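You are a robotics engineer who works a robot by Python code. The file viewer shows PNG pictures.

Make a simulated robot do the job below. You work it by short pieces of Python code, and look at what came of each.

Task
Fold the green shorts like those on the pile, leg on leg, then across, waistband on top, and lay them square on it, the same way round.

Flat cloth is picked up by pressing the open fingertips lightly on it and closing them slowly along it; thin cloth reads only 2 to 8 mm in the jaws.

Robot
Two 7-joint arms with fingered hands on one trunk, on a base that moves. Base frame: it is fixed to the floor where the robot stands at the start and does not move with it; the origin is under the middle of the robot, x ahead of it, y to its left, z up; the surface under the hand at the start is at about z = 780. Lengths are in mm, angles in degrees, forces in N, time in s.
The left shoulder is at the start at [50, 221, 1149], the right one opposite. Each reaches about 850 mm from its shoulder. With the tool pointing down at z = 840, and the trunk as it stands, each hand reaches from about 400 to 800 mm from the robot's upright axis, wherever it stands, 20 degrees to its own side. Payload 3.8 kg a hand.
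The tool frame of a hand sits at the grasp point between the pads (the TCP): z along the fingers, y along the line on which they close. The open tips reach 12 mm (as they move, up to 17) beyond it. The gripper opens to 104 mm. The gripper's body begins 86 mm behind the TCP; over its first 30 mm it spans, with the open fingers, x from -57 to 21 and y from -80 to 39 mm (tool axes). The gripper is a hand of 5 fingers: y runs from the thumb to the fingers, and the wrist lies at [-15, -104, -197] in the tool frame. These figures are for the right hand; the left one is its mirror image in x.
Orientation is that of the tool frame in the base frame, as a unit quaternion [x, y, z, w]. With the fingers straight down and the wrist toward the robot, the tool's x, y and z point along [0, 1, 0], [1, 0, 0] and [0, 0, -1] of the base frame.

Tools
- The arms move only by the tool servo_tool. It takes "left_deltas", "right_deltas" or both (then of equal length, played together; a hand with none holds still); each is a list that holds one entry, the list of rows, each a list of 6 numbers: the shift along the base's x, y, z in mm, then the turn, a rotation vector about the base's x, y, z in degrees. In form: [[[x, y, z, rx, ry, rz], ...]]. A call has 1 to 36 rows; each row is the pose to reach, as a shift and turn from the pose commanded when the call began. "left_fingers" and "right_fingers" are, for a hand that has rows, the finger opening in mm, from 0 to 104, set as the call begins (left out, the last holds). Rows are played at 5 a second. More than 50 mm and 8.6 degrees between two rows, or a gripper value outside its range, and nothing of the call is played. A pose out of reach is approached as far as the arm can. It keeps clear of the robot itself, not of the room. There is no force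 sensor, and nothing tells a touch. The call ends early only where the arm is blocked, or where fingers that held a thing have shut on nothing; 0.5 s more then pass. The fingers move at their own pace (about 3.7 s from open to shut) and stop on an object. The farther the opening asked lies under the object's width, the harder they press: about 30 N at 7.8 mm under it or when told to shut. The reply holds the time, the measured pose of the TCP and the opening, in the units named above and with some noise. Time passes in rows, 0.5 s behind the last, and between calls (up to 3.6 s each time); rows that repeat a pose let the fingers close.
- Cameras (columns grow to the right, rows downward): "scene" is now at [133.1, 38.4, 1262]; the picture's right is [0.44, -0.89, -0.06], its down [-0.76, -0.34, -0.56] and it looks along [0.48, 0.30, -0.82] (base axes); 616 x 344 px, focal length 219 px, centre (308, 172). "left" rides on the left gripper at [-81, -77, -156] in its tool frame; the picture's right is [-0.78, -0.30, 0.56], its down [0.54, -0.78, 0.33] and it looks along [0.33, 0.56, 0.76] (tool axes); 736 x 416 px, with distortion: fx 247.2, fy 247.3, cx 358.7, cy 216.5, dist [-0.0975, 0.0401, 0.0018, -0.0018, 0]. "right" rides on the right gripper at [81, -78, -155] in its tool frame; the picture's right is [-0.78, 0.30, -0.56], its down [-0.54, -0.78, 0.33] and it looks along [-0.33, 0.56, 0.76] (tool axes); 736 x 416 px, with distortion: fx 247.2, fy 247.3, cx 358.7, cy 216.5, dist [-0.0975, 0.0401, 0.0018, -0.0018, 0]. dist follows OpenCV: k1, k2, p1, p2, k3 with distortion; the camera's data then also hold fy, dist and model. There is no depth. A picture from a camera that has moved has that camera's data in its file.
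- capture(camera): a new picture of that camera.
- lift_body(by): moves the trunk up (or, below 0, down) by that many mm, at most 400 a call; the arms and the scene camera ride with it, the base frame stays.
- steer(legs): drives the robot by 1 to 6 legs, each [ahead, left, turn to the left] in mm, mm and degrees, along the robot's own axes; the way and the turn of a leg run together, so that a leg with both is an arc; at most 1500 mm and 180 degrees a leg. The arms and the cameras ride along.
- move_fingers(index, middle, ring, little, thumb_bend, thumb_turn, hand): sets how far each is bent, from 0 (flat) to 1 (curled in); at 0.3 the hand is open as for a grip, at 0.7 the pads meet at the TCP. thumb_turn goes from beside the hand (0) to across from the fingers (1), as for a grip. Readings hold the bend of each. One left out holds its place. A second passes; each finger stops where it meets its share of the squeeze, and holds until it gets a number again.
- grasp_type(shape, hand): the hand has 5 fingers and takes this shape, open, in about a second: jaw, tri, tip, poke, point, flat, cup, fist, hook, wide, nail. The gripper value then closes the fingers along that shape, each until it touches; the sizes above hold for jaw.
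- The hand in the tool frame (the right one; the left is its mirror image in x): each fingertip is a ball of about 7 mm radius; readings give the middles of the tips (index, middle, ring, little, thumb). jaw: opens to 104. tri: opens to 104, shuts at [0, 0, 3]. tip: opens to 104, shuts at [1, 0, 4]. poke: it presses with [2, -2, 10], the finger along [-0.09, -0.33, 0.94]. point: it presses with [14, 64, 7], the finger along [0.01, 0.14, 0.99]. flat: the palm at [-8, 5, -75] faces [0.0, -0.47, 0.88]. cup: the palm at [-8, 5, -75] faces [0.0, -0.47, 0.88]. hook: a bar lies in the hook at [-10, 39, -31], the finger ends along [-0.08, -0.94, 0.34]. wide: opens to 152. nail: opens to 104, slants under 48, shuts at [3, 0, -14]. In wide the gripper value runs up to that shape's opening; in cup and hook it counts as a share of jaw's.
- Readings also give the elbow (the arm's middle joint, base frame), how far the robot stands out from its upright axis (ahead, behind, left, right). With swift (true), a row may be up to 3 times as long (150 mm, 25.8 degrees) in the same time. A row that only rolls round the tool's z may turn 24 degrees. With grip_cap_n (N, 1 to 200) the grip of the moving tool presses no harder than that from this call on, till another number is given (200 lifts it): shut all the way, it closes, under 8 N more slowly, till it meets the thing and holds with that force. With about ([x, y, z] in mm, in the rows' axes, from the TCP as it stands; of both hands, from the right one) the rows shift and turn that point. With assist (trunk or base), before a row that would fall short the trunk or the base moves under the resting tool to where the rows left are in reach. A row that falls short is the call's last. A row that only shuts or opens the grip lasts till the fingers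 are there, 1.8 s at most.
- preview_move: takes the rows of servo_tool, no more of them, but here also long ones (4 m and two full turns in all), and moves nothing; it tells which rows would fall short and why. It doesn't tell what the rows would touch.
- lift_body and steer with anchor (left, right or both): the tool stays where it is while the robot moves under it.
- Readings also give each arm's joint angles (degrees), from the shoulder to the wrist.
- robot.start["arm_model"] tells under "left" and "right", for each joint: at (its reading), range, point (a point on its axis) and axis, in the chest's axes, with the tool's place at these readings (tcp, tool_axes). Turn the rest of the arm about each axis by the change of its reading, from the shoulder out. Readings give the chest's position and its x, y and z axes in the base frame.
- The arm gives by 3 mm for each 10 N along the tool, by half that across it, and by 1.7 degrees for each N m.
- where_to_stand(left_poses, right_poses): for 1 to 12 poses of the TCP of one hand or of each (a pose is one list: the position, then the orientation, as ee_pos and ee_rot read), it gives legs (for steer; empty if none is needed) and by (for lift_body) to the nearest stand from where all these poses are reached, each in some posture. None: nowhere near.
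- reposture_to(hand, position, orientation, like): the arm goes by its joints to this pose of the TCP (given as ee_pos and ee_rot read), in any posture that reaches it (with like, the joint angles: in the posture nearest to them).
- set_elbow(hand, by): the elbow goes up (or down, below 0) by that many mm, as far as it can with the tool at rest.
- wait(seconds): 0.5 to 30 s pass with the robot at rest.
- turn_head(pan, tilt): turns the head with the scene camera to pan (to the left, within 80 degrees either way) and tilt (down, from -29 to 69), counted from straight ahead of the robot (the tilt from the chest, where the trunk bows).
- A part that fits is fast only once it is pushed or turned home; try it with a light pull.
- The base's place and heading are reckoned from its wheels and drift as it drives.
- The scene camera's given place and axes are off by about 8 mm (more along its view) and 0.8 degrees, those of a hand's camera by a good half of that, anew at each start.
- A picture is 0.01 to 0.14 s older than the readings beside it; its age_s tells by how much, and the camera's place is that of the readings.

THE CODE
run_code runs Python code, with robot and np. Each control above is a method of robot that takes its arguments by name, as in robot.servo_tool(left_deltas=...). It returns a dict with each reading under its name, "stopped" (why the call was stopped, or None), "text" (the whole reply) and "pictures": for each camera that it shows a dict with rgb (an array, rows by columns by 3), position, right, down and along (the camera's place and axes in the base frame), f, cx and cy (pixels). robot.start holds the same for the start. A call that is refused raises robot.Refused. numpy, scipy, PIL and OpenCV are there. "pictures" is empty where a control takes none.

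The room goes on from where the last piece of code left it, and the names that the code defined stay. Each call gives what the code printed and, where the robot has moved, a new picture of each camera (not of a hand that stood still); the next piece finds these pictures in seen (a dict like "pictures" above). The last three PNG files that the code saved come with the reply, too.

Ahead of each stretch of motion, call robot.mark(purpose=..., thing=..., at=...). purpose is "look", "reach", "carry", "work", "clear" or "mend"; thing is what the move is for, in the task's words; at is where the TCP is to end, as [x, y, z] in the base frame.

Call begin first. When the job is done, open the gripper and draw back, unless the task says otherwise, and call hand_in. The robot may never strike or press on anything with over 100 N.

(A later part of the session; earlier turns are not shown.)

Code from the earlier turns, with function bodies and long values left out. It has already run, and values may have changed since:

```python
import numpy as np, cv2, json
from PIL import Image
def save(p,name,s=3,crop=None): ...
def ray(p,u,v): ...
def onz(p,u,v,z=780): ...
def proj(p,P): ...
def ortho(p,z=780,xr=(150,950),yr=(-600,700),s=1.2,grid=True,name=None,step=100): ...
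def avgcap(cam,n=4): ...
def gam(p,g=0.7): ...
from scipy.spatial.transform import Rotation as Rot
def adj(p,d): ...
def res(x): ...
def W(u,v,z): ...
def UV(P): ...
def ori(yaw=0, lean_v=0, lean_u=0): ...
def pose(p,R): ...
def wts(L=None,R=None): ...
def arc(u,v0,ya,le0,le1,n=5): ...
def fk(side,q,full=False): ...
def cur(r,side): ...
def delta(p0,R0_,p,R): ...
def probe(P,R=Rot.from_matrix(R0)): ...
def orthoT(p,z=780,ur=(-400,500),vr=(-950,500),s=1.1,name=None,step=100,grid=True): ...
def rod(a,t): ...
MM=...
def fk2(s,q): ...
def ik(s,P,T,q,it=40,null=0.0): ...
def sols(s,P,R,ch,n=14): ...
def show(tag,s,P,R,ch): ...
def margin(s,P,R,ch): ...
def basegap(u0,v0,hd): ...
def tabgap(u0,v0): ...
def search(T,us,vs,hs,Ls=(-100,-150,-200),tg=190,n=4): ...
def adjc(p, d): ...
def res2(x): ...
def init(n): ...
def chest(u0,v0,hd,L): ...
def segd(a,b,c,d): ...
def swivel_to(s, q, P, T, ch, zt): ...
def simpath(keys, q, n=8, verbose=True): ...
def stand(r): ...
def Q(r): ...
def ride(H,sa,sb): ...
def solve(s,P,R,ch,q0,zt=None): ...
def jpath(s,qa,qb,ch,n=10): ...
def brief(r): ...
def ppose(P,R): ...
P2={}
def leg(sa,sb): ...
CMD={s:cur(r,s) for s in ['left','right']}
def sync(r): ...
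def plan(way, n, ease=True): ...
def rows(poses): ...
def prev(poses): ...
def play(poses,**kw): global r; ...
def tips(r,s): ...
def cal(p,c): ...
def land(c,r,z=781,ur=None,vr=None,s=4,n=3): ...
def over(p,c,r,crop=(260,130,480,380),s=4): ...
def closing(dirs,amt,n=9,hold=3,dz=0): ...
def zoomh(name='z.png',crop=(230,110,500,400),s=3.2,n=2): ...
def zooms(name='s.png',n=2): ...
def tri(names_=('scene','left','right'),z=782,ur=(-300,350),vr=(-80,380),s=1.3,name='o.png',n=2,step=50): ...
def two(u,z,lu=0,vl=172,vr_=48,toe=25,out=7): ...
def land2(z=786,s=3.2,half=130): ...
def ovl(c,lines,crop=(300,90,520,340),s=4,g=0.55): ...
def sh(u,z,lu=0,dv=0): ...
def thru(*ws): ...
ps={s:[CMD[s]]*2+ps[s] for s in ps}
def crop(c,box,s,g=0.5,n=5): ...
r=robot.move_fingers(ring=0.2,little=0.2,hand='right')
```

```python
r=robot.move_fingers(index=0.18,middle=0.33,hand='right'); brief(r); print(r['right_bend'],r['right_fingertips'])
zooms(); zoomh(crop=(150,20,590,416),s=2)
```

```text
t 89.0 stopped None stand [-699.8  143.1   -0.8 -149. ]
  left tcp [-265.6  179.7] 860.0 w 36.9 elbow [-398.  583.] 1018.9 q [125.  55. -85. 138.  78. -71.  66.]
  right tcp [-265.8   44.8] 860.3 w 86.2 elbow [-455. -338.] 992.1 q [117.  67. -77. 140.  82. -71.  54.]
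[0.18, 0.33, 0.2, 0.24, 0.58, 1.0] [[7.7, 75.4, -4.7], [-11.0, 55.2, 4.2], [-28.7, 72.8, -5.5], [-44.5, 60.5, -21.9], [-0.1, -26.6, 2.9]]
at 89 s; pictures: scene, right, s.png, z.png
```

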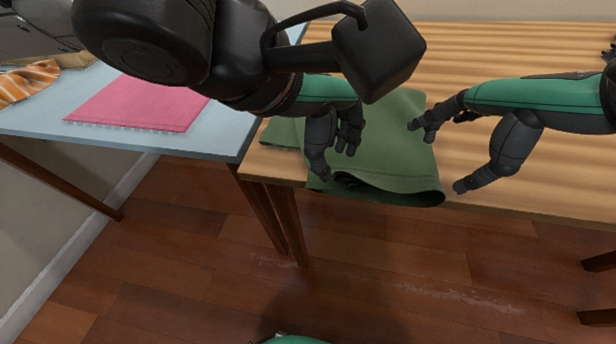

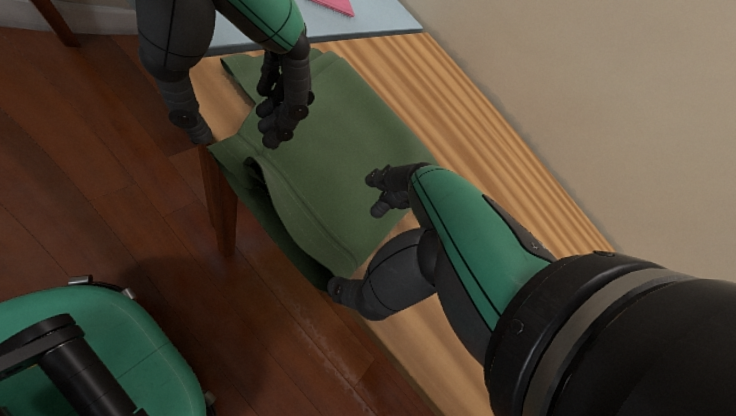

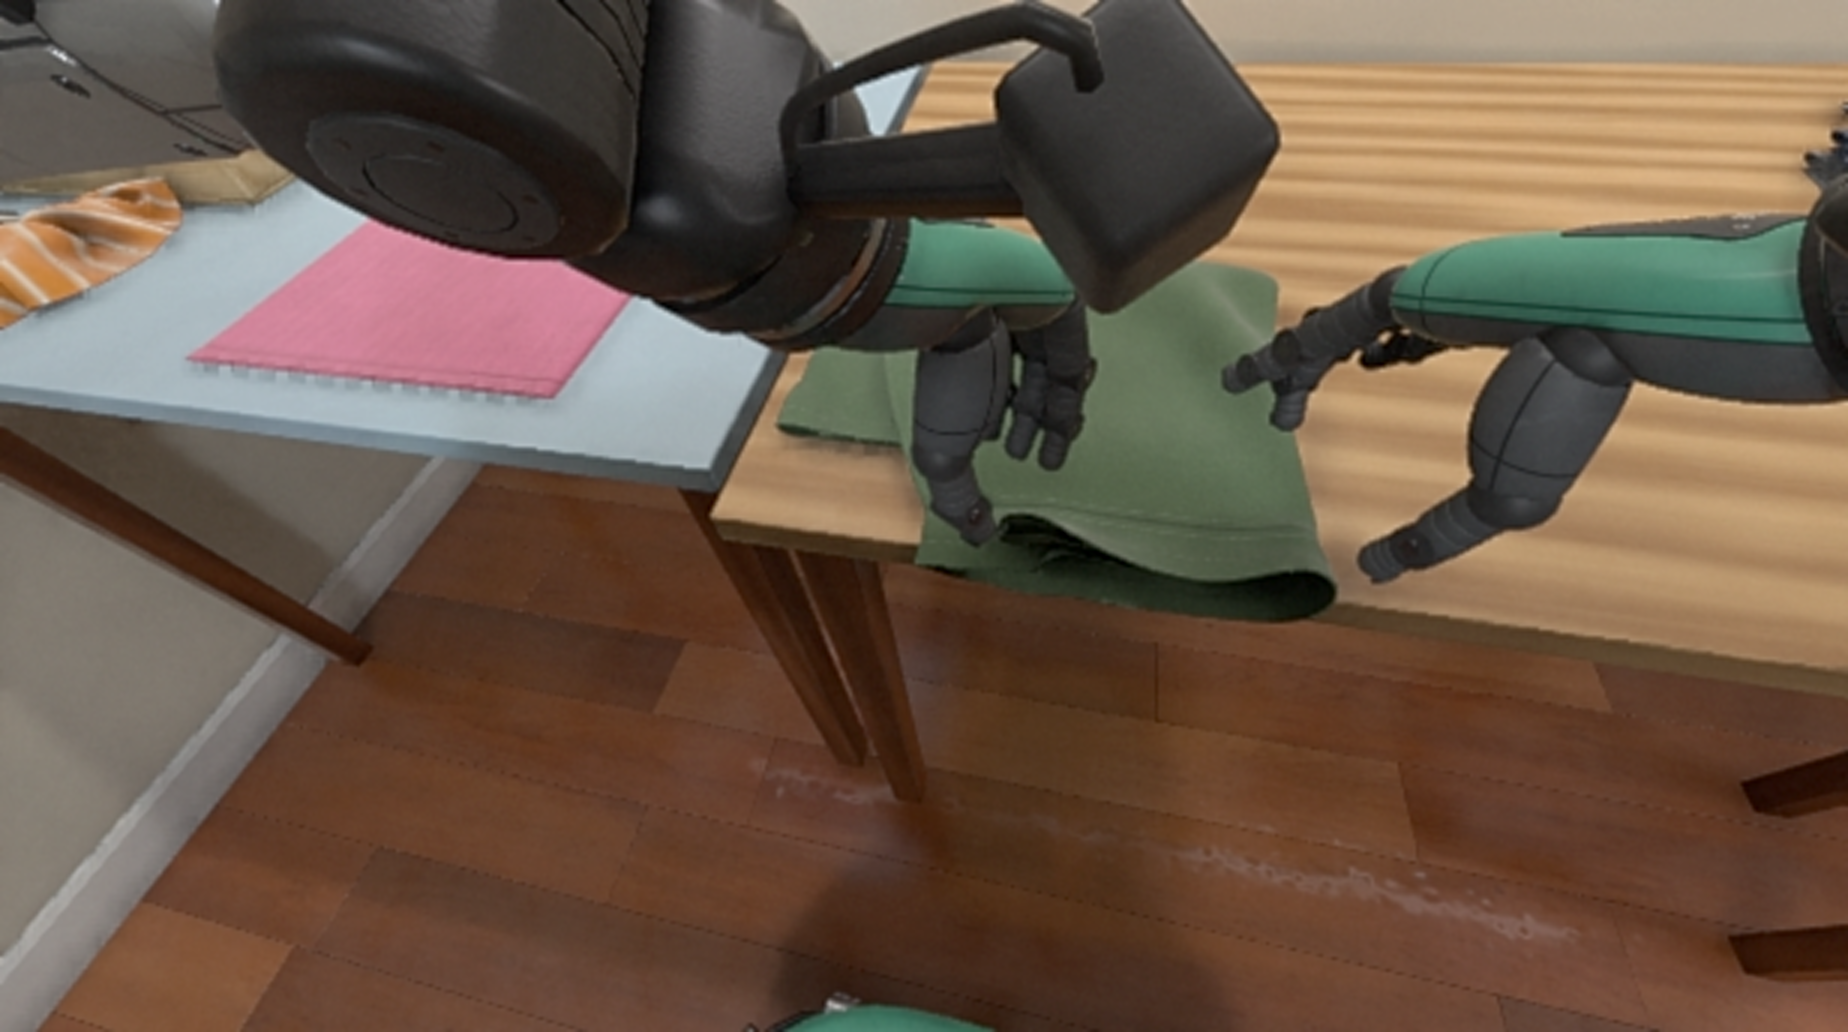

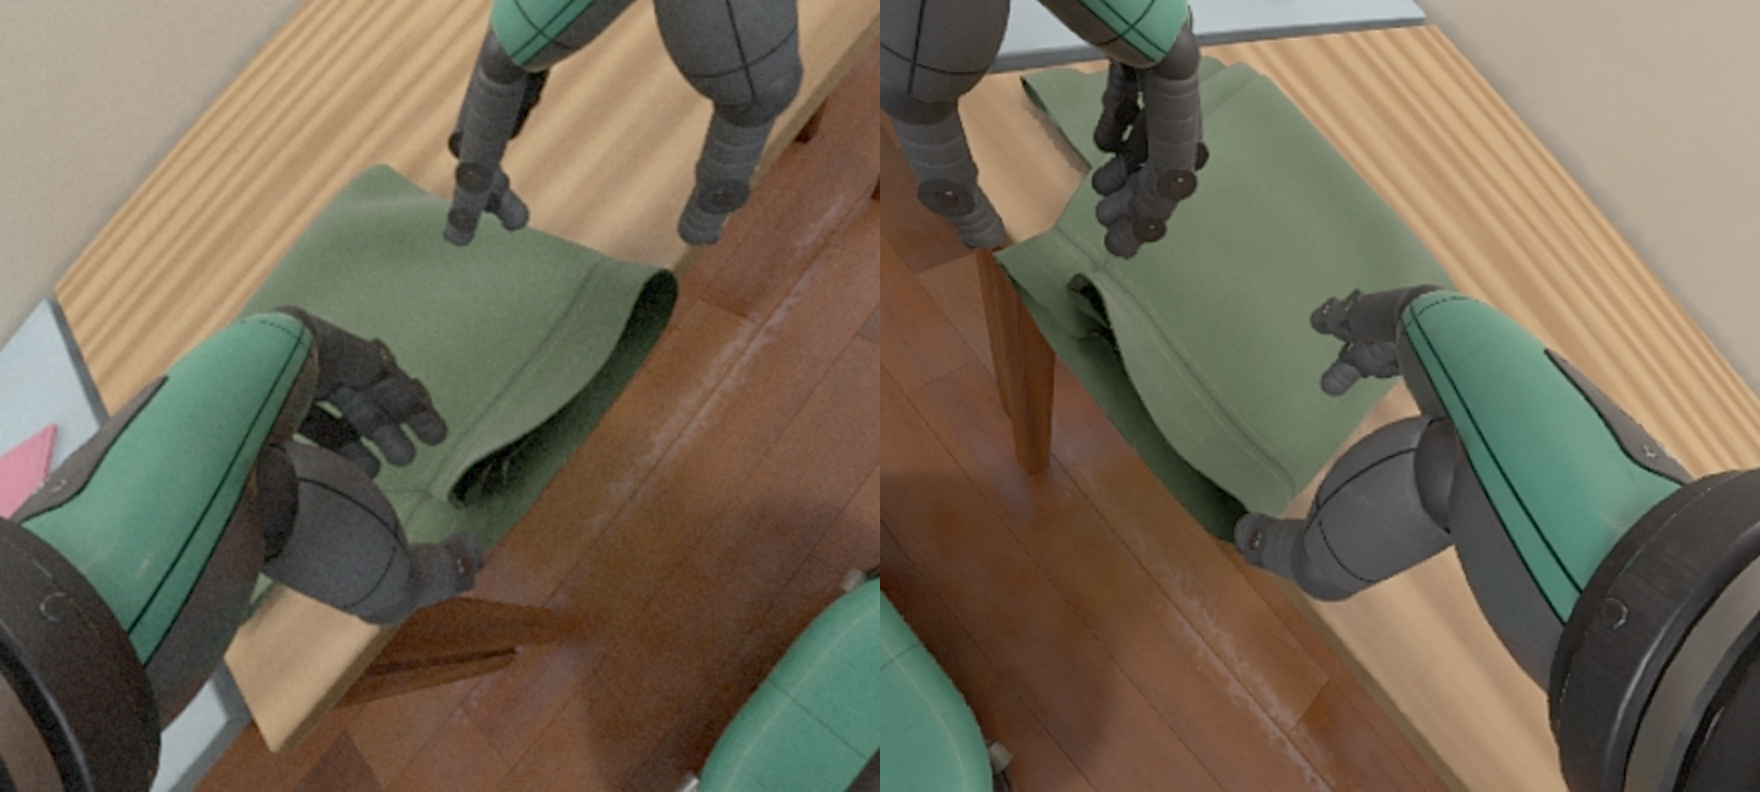

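```python
def basegap(u0,v0,hd):
    poly=np.array([(248,0),(239,176),(189,277),(158,321),(-200,300),(-320,0),(-200,-300),(158,-321),(189,-277),(239,-176)],np.float32)
    g=1e9;c,s_=np.cos(np.radians(hd)),np.sin(np.radians(hd))
    for lu,lv in [(-230,-777),(-230,-815),(-192,-777),(-228,292),(-190,292)]:
        d=np.array([lu-u0,lv-v0]); g=min(g,-cv2.pointPolygonTest(poly,(float(d@[c,s_]),float(d@[-s_,c])),True))
    return g
def pile_pose(v,z,le,sk=25,uf=264,un=64,lu=0): return {'left':(W(uf,v,z),ori(-90+sk,le,lu)),'right':(W(un,v,z),ori(-90+sk,le,lu))}
for sk,lu in [(25,0),(30,0),(25,-8),(35,0)]:
  for st in [(-440,1030,0),(-455,1000,0),(-455,1000,10)]:
    T=[(s,*p) for a in [st,(-560,935,-5),(-640,822,-15)] for s,p in pile_pose(*a,sk=sk,lu=lu).items()]
    print(sk,lu,st,search(T,[-470],range(-640,-380,15),range(-30,1,3),Ls=(-150,),n=1),search(T,[-450],range(-640,-380,15),range(-30,1,3),Ls=(-150,),tg=180,n=1))
```

```text
25 0 (-440, 1030, 0) [(5, -470, -415, -24, -150)] [(20, -450, -415, -24, -150)]
25 0 (-455, 1000, 0) [(14, -470, -415, -27, -150)] [(31, -450, -430, -24, -150)]
25 0 (-455, 1000, 10) [(10, -470, -400, -27, -150)] [(26, -450, -400, -27, -150)]
30 0 (-440, 1030, 0) [(11, -470, -400, -27, -150)] [(28, -450, -415, -24, -150)]
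30 0 (-455, 1000, 0) [(23, -470, -415, -27, -150)] [(39, -450, -415, -27, -150)]
30 0 (-455, 1000, 10) [(18, -470, -385, -30, -150)] [(33, -450, -385, -30, -150)]
25 -8 (-440, 1030, 0) [(30, -470, -415, -24, -150)] [(44, -450, -415, -24, -150)]
25 -8 (-455, 1000, 0) [(39, -470, -415, -27, -150)] [(56, -450, -430, -24, -150)]
25 -8 (-455, 1000, 10) [(34, -470, -400, -27, -150)] [(49, -450, -400, -27, -150)]
35 0 (-440, 1030, 0) [(19, -470, -400, -27, -150)] [(35, -450, -400, -27, -150)]
35 0 (-455, 1000, 0) [(29, -470, -415, -27, -150)] [(45, -450, -415, -27, -150)]
35 0 (-455, 1000, 10) [(24, -470, -385, -30, -150)] [(40, -450, -385, -30, -150)]
at 89 s; pictures: none, as the robot has not moved
```

```python
q_=cal(P2['right'],'right')
for uv in [(2,22),(25,18),(48,8),(60,1),(50,15),(170,100)]:
    d=ray(q_,*uv); o=q_['position']; print(uv,[(o+d*(y-o[1])/d[1]).round() for y in (-50,0,60,125)])
sD=stand(r); sP=(-465,-415,-25,-150); print(basegap(*sP[:3]))
SK=28
def pick(u,z,lean=7,vl=258,vr_=58):
    o={}
    for s,v in (('left',vl),('right',vr_)):
        R=ori(SK); R=Rot.from_rotvec(R.apply([1,0,0])*np.radians(lean))*R
        o[s]=(W(u,v,z),R)
    return o
print(pick(0,800)['left'][1].apply([0,1,0]))
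PL0=pile_pose(-440,1030,0,SK,lu=-5); PLm=pile_pose(-560,935,-5,SK,lu=-5); PL1=pile_pose(-640,822,-15,SK,lu=-5)
CAR=ride(PL0,sP,sD); print({s:(UV(CAR[s][0]),CAR[s][0][2]) for s in CAR})
K=[('now',sD,dict(CMD)),('hover',sD,pick(-12,850)),('down',sD,pick(-35,795)),('lift',sD,pick(-40,1050,0)),('turn',sD,CAR),('ride',sP,PL0),('mid',sP,PLm),('end',sP,PL1)]
simpath(K,Q(r));
```

```text
(2, 22) [array([209., -50., 865.]), array([139.,   0., 785.]), array([ 55.,  60., 689.]), array([-36., 125., 584.])]
(25, 18) [array([223., -50., 882.]), array([159.,   0., 808.]), array([ 81.,  60., 720.]), array([ -2., 125., 624.])]
(48, 8) [array([238., -50., 901.]), array([180.,   0., 836.]), array([111.,  60., 758.]), array([ 35., 125., 672.])]
(60, 1) [array([246., -50., 912.]), array([192.,   0., 851.]), array([126.,  60., 778.]), array([ 55., 125., 699.])]
(50, 15) [array([237., -50., 897.]), array([179.,   0., 830.]), array([109.,  60., 749.]), array([ 33., 125., 662.])]
(170, 100) [array([294., -50., 887.]), array([259.,   0., 815.]), array([217.,  60., 729.]), array([171., 125., 636.])]
137.49870992794968
[ 0.7  0.7 -0.1]
{'left': (array([-24.6, 419.1]), np.float64(1030.0)), 'right': (array([-207. ,  337.1]), np.float64(1030.0))}
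now arm gap 152
    left err 0 [125.  55. -85. 139.  78. -71.  67.] elbow [-396.  584.] 1021 min 1021
    right err 0 [117.  67. -77. 141.  81. -71.  55.] elbow [-453. -339.] 993 min 993
hover arm gap 158
    left err 0 [124.  28. -95.  79.  72. -88.  79.] elbow [-316.  471.] 1033 min 1022
    right err 0 [116.  29. -83.  75.  83. -71.  18.] elbow [-323. -202.] 1000 min 993
down arm gap 197
    left err 0 [121.  32. -98.  88.  68. -85.  86.] elbow [-321.  489.] 1012 min 1012
    right err 0 [112.  34. -86.  85.  78. -67.  24.] elbow [-332. -223.] 978 min 978
lift arm gap 195
    left err 0 [ 142.   23.  -88.   71.   76. -102.   70.] elbow [-341.  448.] 1117 min 1026
    right err 0 [133.  27. -75.  69.  89. -84.  17.] elbow [-339. -191.] 1081 min 990
turn arm gap 163
    left err 0 [131.  50. -76.  69.  99. -82. -16.] elbow [-384.  564.] 1052 min 1052
    right err 17 [ 149.  -20.  -83.   59.   85. -112.  111.] elbow [-380.   45.] 1138 min 1089
ride arm gap 177
    left err 0 [131.  50. -76.  68.  99. -82. -16.] elbow [  -4. -161.] 1051 min 1049
    right err 17 [ 149.  -20.  -83.   59.   85. -112.  111.] elbow [-214. -636.] 1138 min 1138
mid arm gap 171
    left err 0 [125.  36. -83.  67.  91. -72.  -7.] elbow [  18. -232.] 1034 min 1034
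    right err 6 [ 138.    2.  -90.   85.   82. -104.  117.] elbow [-209. -757.] 1104 min 1104
end arm gap 184
    left err 0 [118.  17. -90.  51.  84. -68.  -5.] elbow [  16. -330.] 1004 min 1004
    right err 0 [126.  21. -97. 100.  75. -88. 119.] elbow [-239. -851.] 1041 min 1041
at 89 s; pictures: none, as the robot has not moved
```

```python
def jm(s,P,R,ch,q0):
    cp,Ch=ch; best=-99; q,e,_=ik(s,Ch.T@(P-cp),Ch.T@R.as_matrix(),q0,60); rg=MM[s]['rg']
    if e>2: return -e,q
    return min((q-rg[:,0]).min(),(rg[:,1]-q).min()),q
out=[]
for v0 in [-430,-400,-370]:
  for hd in [-20,-25,-30]:
    for l0,l1 in [(0,-15),(-12,-15),(-15,-22)]:
        ch=chest(-462,v0,hd,-150); m=[];rm=[]
        for a in [(-440,1030,l0),(-560,935,(l0+l1)/2),(-640,822,l1)]:
            for s,(P,R) in pile_pose(*a,sk=30,lu=-5).items():
                m.append(jm(s,P,R,ch,[128,36,-83,67,91,-72,-7] if s=='left' else [140,0,-90,80,82,-100,115])[0]); rm.append(margin(s,P,R,ch))
        print(v0,hd,l0,l1,np.round(m),np.round(rm))
```

```text
-430 -20 0 -15 [34.  3. 42. 11. 33. 26.] [ 65.  40.  57. 143.  26. 198.]
-430 -20 -12 -15 [27.  5. 38. 14. 33. 26.] [ 51.  58.  46. 149.  26. 198.]
-430 -20 -15 -22 [25.  7. 34. 17. 25. 31.] [ 47.  63.  37. 154.  10. 202.]
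-430 -25 0 -15 [ 33. -22.  41.  13.  45.  28.] [ 79.  24.  75. 124.  46. 177.]
-430 -25 -12 -15 [25.  3. 37. 16. 45. 28.] [ 66.  41.  65. 130.  46. 177.]
-430 -25 -15 -22 [24.  5. 33. 19. 38. 32.] [ 63.  45.  56. 135.  31. 180.]
-430 -30 0 -15 [ 31. -45.  40.  15.  47.  29.] [ 92.   8.  93. 105.  66. 156.]
-430 -30 -12 -15 [ 23. -59.  36.  18.  47.  29.] [ 80.  24.  83. 110.  66. 156.]
-430 -30 -15 -22 [ 22. -32.  32.  20.  41.  33.] [ 77.  29.  74. 115.  51. 159.]
-400 -20 0 -15 [35.  3. 43. 12. 24. 28.] [ 60.  56.  44. 153.   8. 202.]
-400 -20 -12 -15 [28.  6. 38. 15. 24. 28.] [ 44.  72.  32. 158.   8. 202.]
-400 -20 -15 -22 [26.  7. 35. 18. -2. 32.] [ 39.  76.  22. 162.  -8. 204.]
-400 -25 0 -15 [34. -5. 42. 14. 38. 29.] [ 75.  39.  63. 133.  29. 181.]
-400 -25 -12 -15 [26.  8. 37. 17. 38. 29.] [ 60.  55.  52. 138.  29. 181.]
-400 -25 -15 -22 [25.  9. 34. 19. 30. 33.] [ 56.  59.  42. 142.  13. 182.]
-400 -30 0 -15 [ 32. -27.  41.  16.  47.  30.] [ 89.  23.  81. 114.  50. 159.]
-400 -30 -12 -15 [24. -3. 36. 19. 47. 30.] [ 74.  38.  70. 119.  50. 159.]
-400 -30 -15 -22 [23.  3. 33. 21. 41. 34.] [ 71.  42.  61. 122.  34. 160.]
-370 -20 0 -15 [36.  3. 39. 13. -4. 29.] [ 53.  71.  30. 162. -10. 204.]
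-370 -20 -12 -15 [29.  6. 33. 16. -4. 29.] [ 35.  85.  17. 165. -10. 204.]
-370 -20 -15 -22 [ 27.   7.  27.  18. -15.  33.] [ 30.  89.   7. 168. -28. 203.]
-370 -25 0 -15 [35.  3. 42. 15. 29. 30.] [ 69.  54.  49. 142.  11. 182.]
-370 -25 -12 -15 [27.  8. 38. 18. 29. 30.] [ 52.  67.  37. 145.  11. 182.]
-370 -25 -15 -22 [25.  9. 34. 20.  9. 34.] [ 47.  71.  27. 148.  -6. 182.]
-370 -30 0 -15 [ 34. -10.  41.  17.  42.  32.] [ 84.  37.  68. 122.  32. 161.]
-370 -30 -12 -15 [25.  7. 37. 19. 42. 32.] [ 67.  50.  56. 125.  32. 161.]
-370 -30 -15 -22 [24.  9. 33. 22. 34. 35.] [ 63.  54.  46. 128.  15. 160.]
at 89 s; pictures: none, as the robot has not moved
```

```python
robot.mark(purpose='reach',thing='folded edge of the green shorts',at=W(-12,168,795).tolist())
mid={s:(W(-150,(225 if s=='left' else 58),885),ori(0 if s=='left' else 27,3 if s=='left' else -3,4)) for s in CMD}
ps=plan(thru(mid,pick(-14,848,vl=268,vr_=69)),13)
if prev(ps):
    play(ps,left_fingers=48,right_fingers=48)
    land2(z=795,s=2.3,half=180); zooms(); zoomh(crop=(150,20,590,416),s=2)
    for s in CMD: print(tips(r,s))
```

```text
every row is in reach
t 92.9 stopped None stand [-699.8  143.1   -0.8 -149. ]
  left tcp [-14.4 267.6] 848.7 w 46.8 elbow [-323.  478.] 1030.1 q [124.  30. -95.  80.  71. -88.  78.]
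  right tcp [-15.1  69.3] 849.4 w 48.4 elbow [-324. -193.] 1002.7 q [117.  28. -84.  74.  83. -71.  19.]
  err left [-0.3 -0.5  0.7] [-0.1 -0.1 -0. ]
  err right [-1.1  0.   1.4] [-0.2  0.  -0.2]
[[ 14.4 276.9 840.9]
 [  7.6 291.2 841. ]
 [  0.4 307.9 844.6]
 [ -4.8 320.2 856.8]
 [-43.3 252.7 849.2]]
[[  9.5  88.6 841.4]
 [ 16.6  73.6 841.4]
 [ 26.1  60.  845.2]
 [ 36.6  47.8 857.1]
 [-42.9  53.9 850.8]]
at 93 s; pictures: scene, right, left, a.png, s.png, z.png
```

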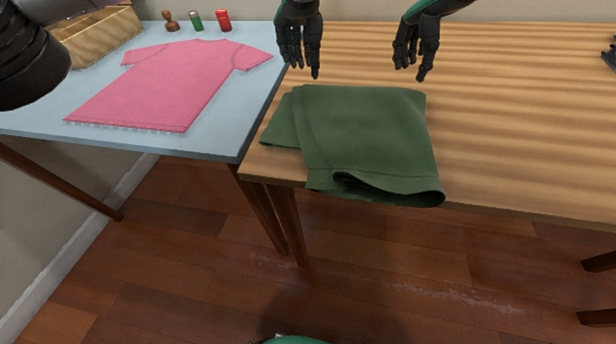

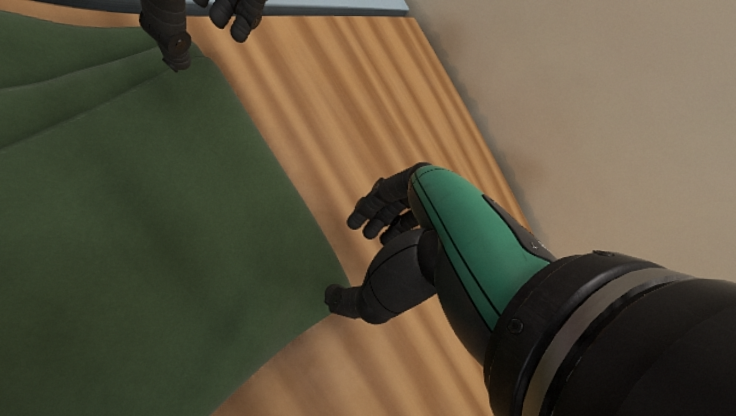

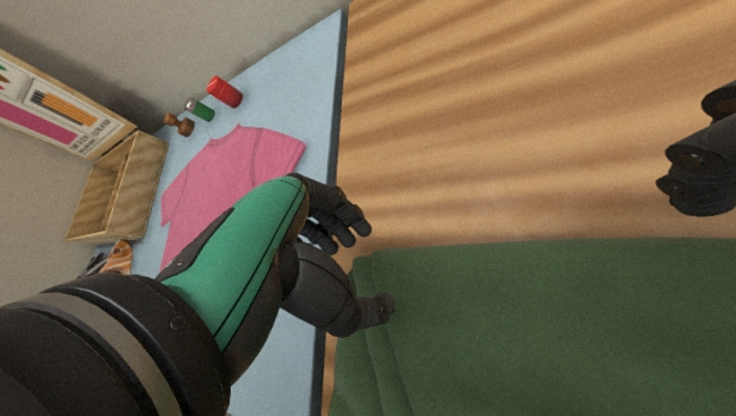

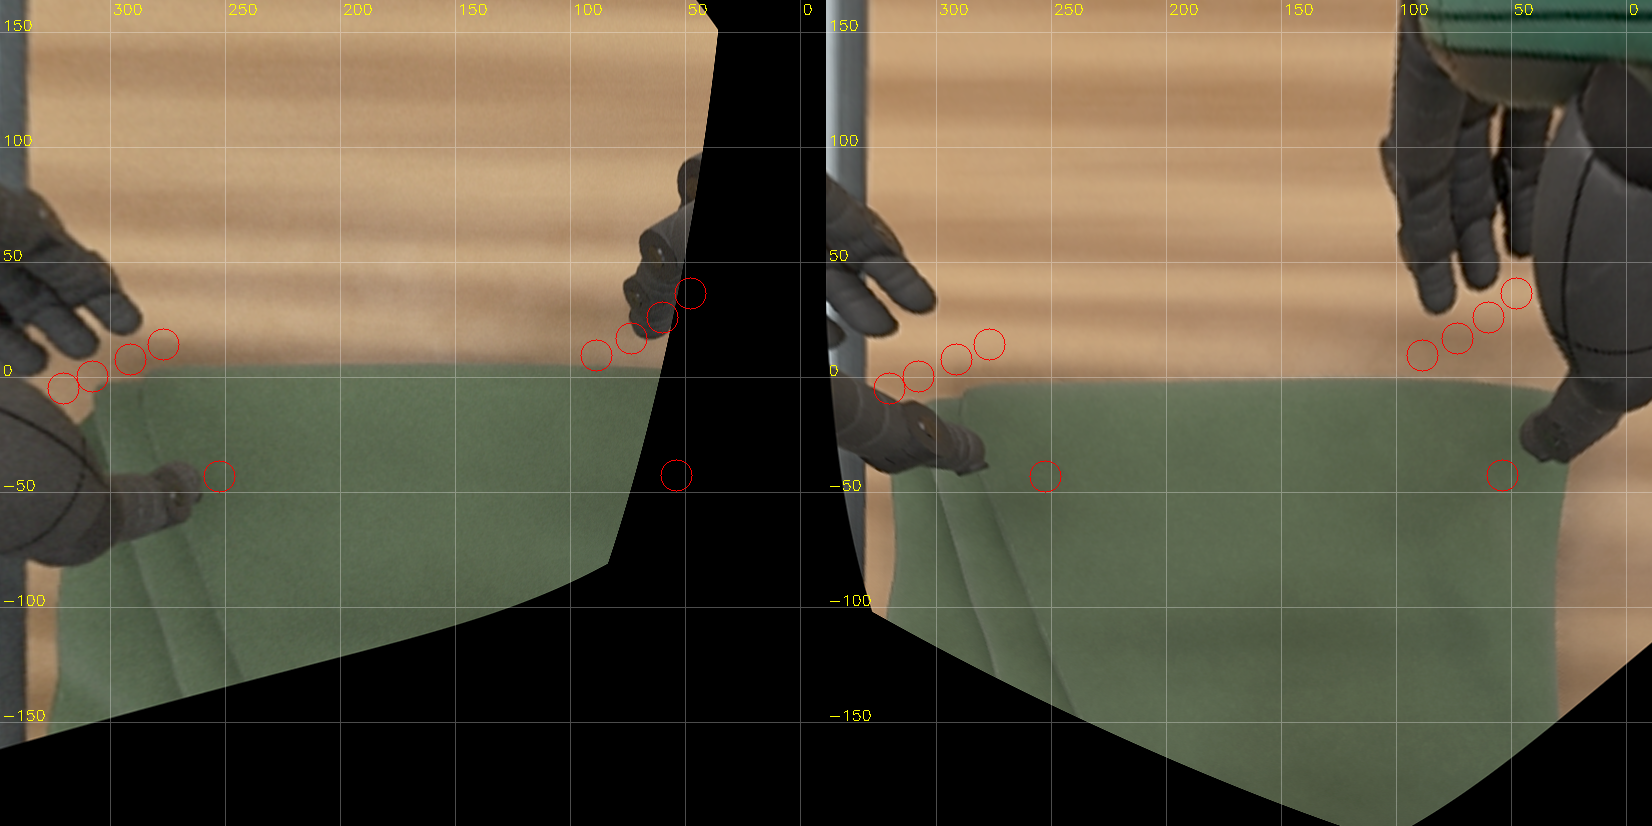

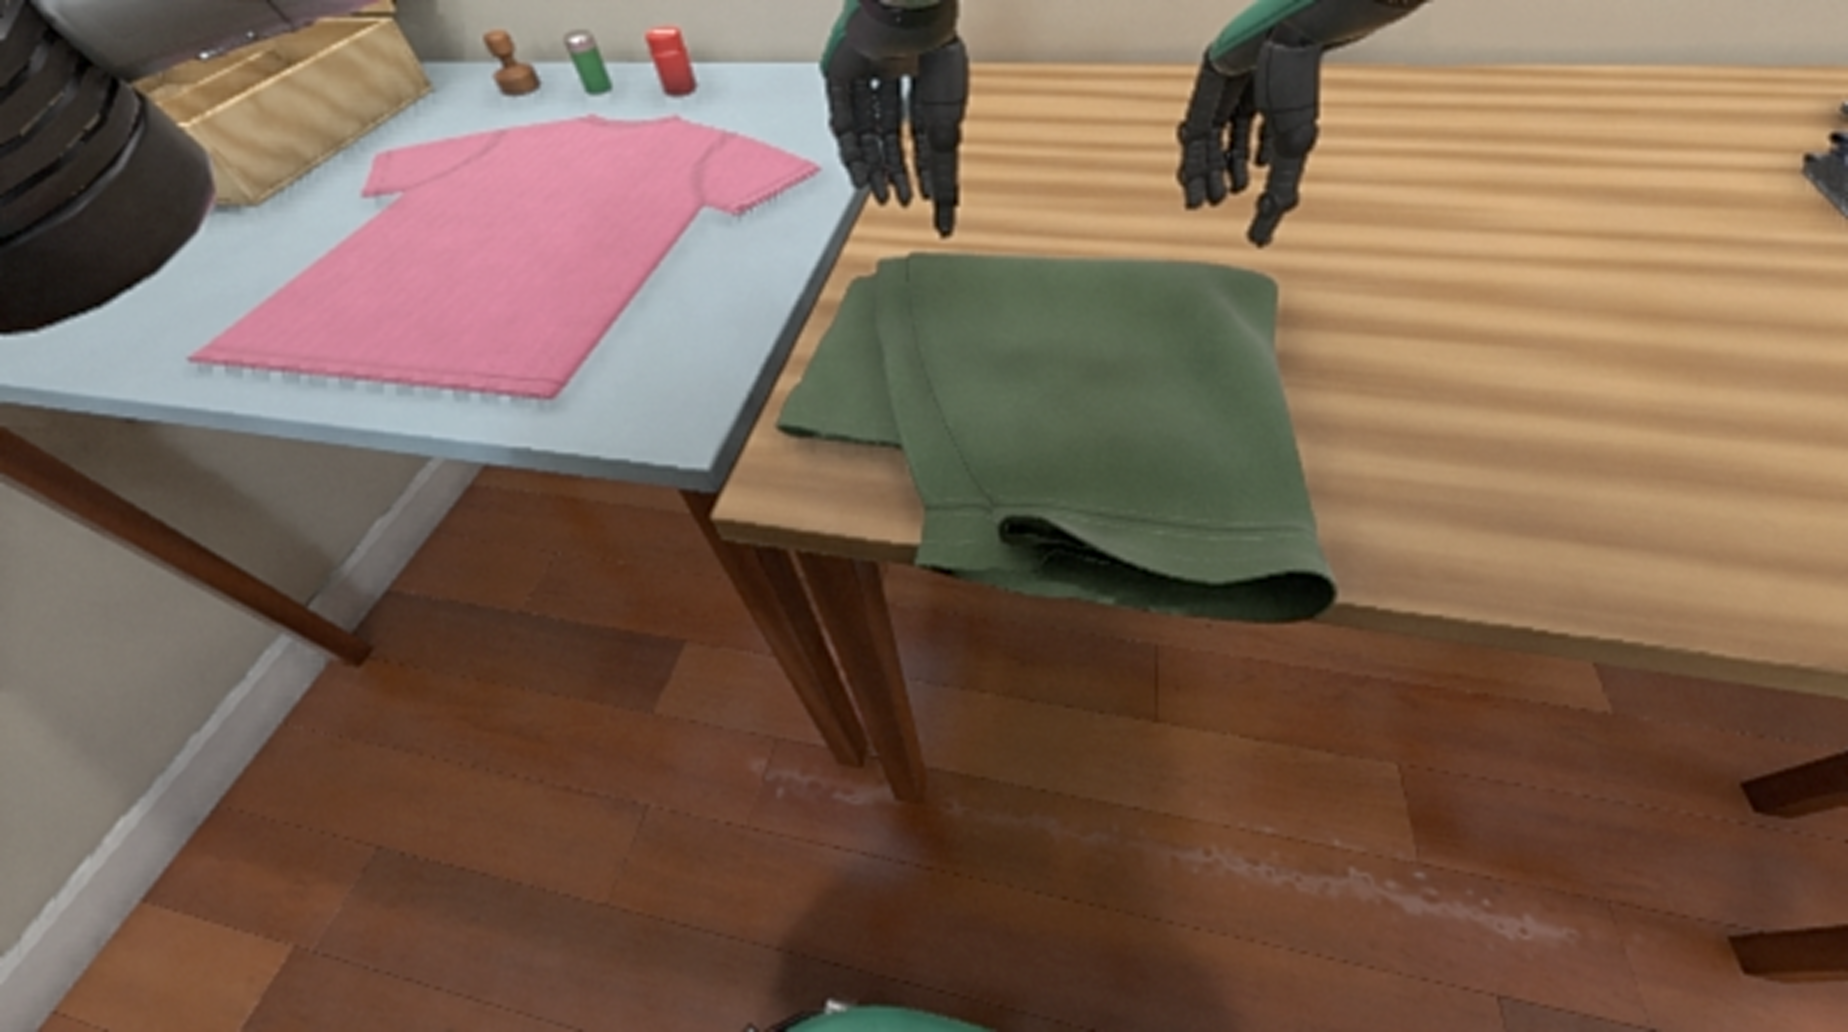

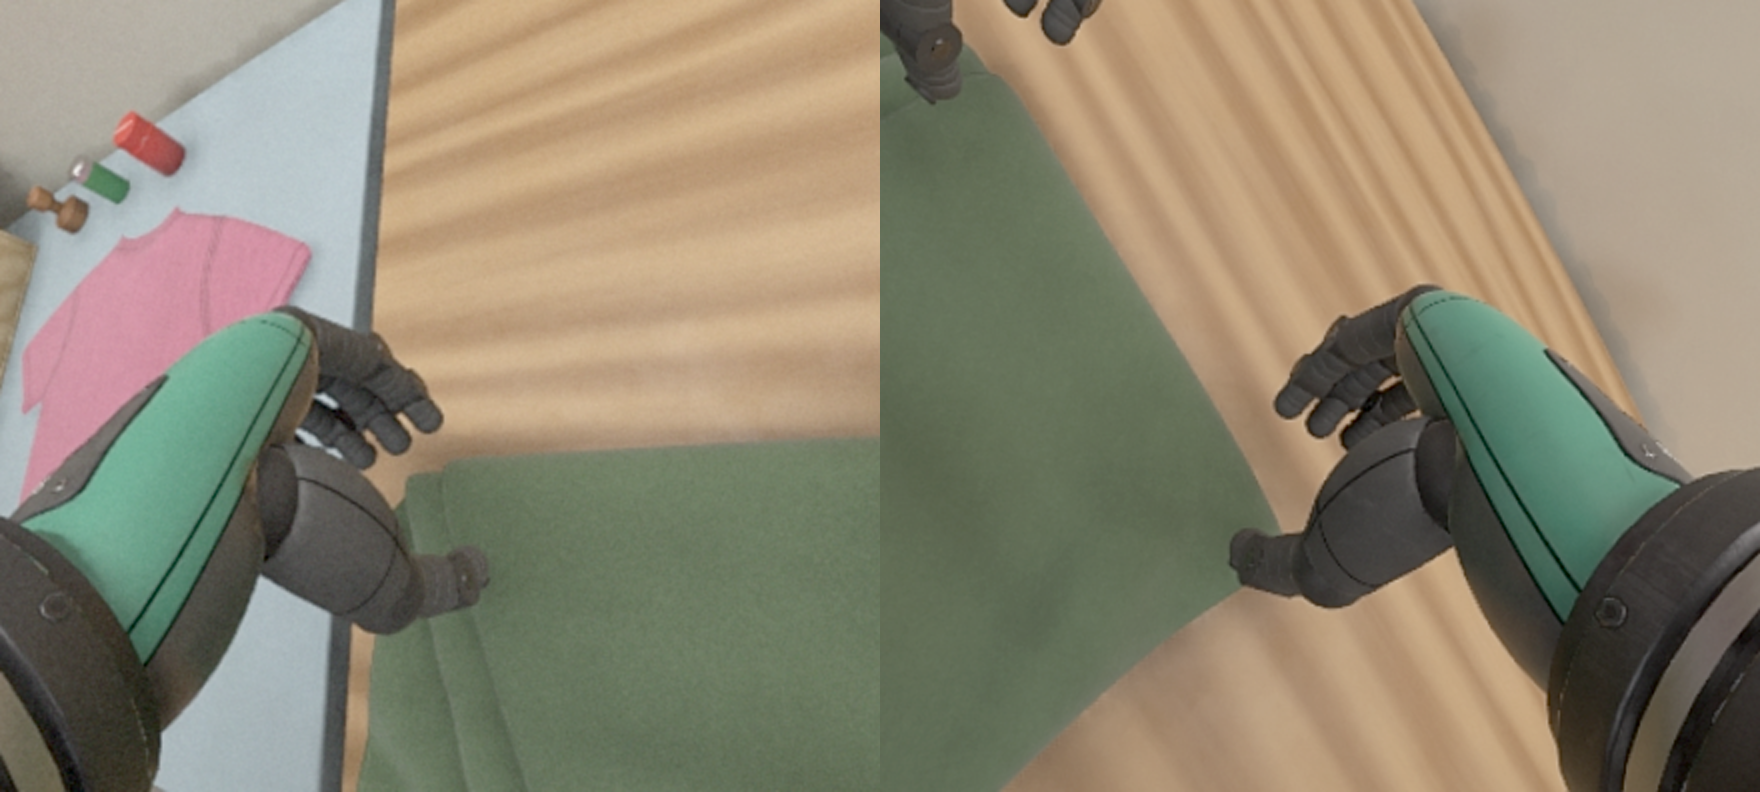

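```python
T_={'left':pick(-8,793.5,vl=268)['left'],'right':pick(-11,793.5,vr_=69)['right']}
ps=plan(thru(T_),7)
play(ps); zoomh(crop=(200,90,500,400),s=2.9)
for s in CMD: print(tips(r,s))
```

```text
t 94.8 stopped None stand [-699.8  143.1   -0.8 -149. ]
  left tcp [ -8.4 268.1] 794.9 w 47.1 elbow [-319.  478.] 1009.0 q [120.  30. -97.  80.  68. -83.  80.]
  right tcp [-12.1  68.7] 795.1 w 48.4 elbow [-324. -195.] 977.1 q [112.  28. -85.  75.  80. -66.  20.]
  err left [-0.4  0.1  1.4] [-0.1 -0.1 -0. ]
  err right [-1.  -0.6  1.6] [-0.2  0.  -0.2]
[[ 20.4 277.4 787.1]
 [ 13.6 291.7 787.2]
 [  6.4 308.5 790.8]
 [  1.2 320.7 803. ]
 [-37.5 252.5 795.9]]
[[ 12.5  88.  787.1]
 [ 19.6  73.  787.1]
 [ 29.   59.4 790.9]
 [ 39.5  47.2 802.8]
 [-39.9  53.3 796.5]]
at 95 s; pictures: scene, right, left, z.png
```

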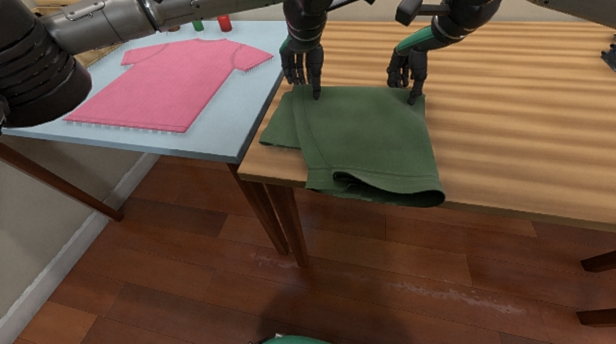

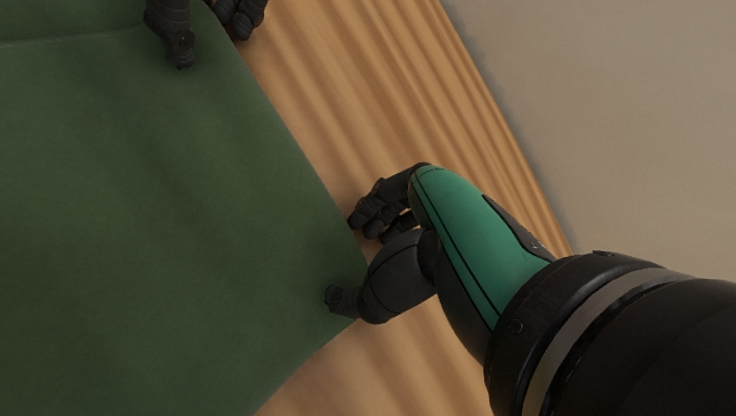

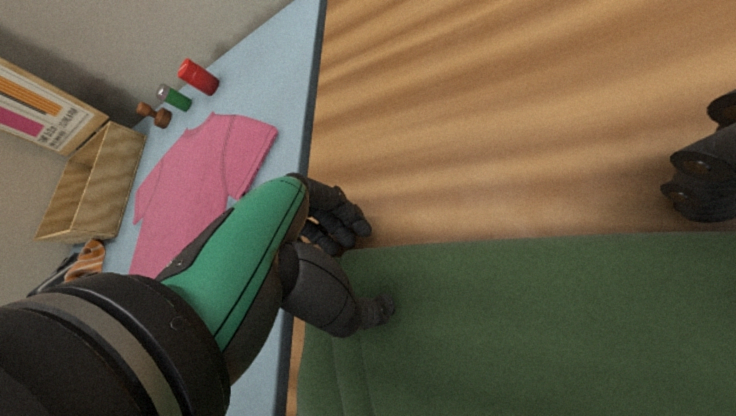

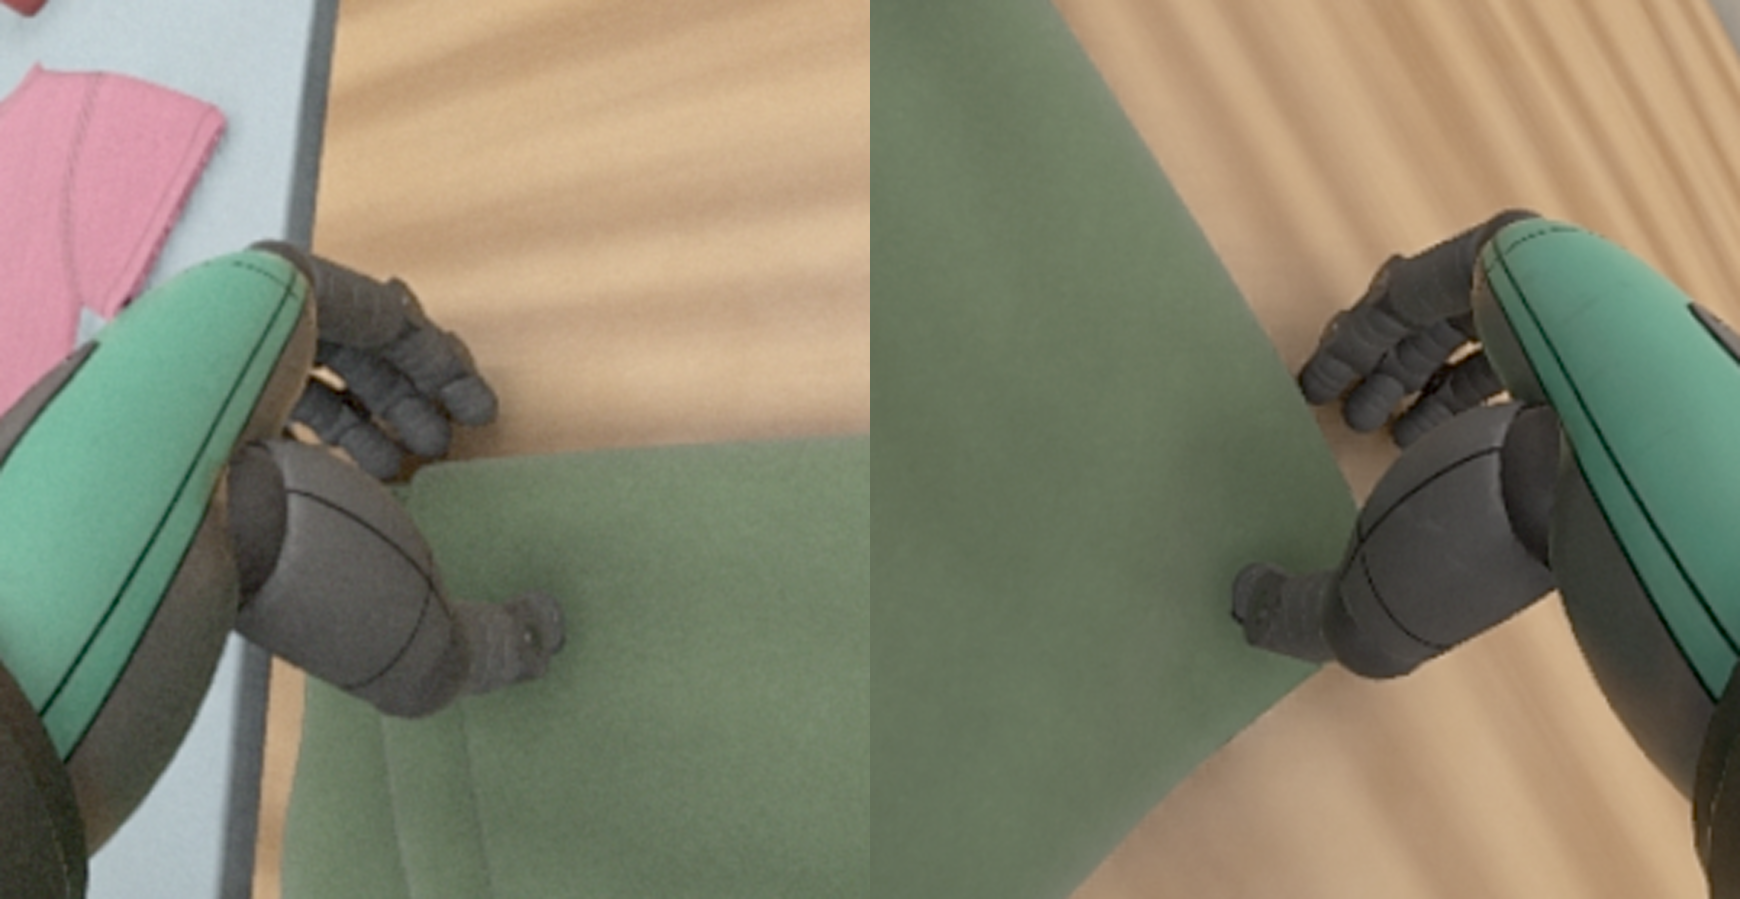

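```python
play(closing({'left':-1,'right':-1},20,n=8,hold=3,dz=-1.5),left_fingers=0,right_fingers=0)
for s in CMD: print(s,r[s+'_fingertips'],r[s+'_bend'])
zoomh(crop=(200,90,500,400),s=2.9); zooms()
```

```text
t 97.5 stopped None stand [-699.8  143.    -0.8 -149. ]
  left tcp [-26.2 257.9] 796.0 w 0.0 elbow [-320.  482.] 1009.0 q [120.  31. -97.  84.  68. -84.  84.]
  right tcp [-30.   58.9] 795.5 w 0.0 elbow [-333. -216.] 979.9 q [113.  32. -87.  82.  80. -66.  22.]
  err left [-0.5 -0.9  4. ] [-0.1 -0.2 -0. ]
  err right [-1.2 -1.   3.5] [-0.1 -0.  -0.2]
left [[-5.8, 5.8, 5.8], [12.6, 4.3, 3.8], [28.2, 0.1, 0.8], [43.4, 1.1, -12.0], [0.7, -13.1, 2.8]] [0.68, 0.71, 0.72, 0.72, 0.66, 1.0]
right [[4.2, 10.5, 4.7], [-14.4, 5.1, 4.7], [-28.2, 1.5, -0.7], [-43.4, 2.6, -11.7], [2.9, -9.6, 3.2]] [0.67, 0.7, 0.71, 0.72, 0.69, 1.0]
at 98 s; pictures: scene, right, left, z.png, s.png
```

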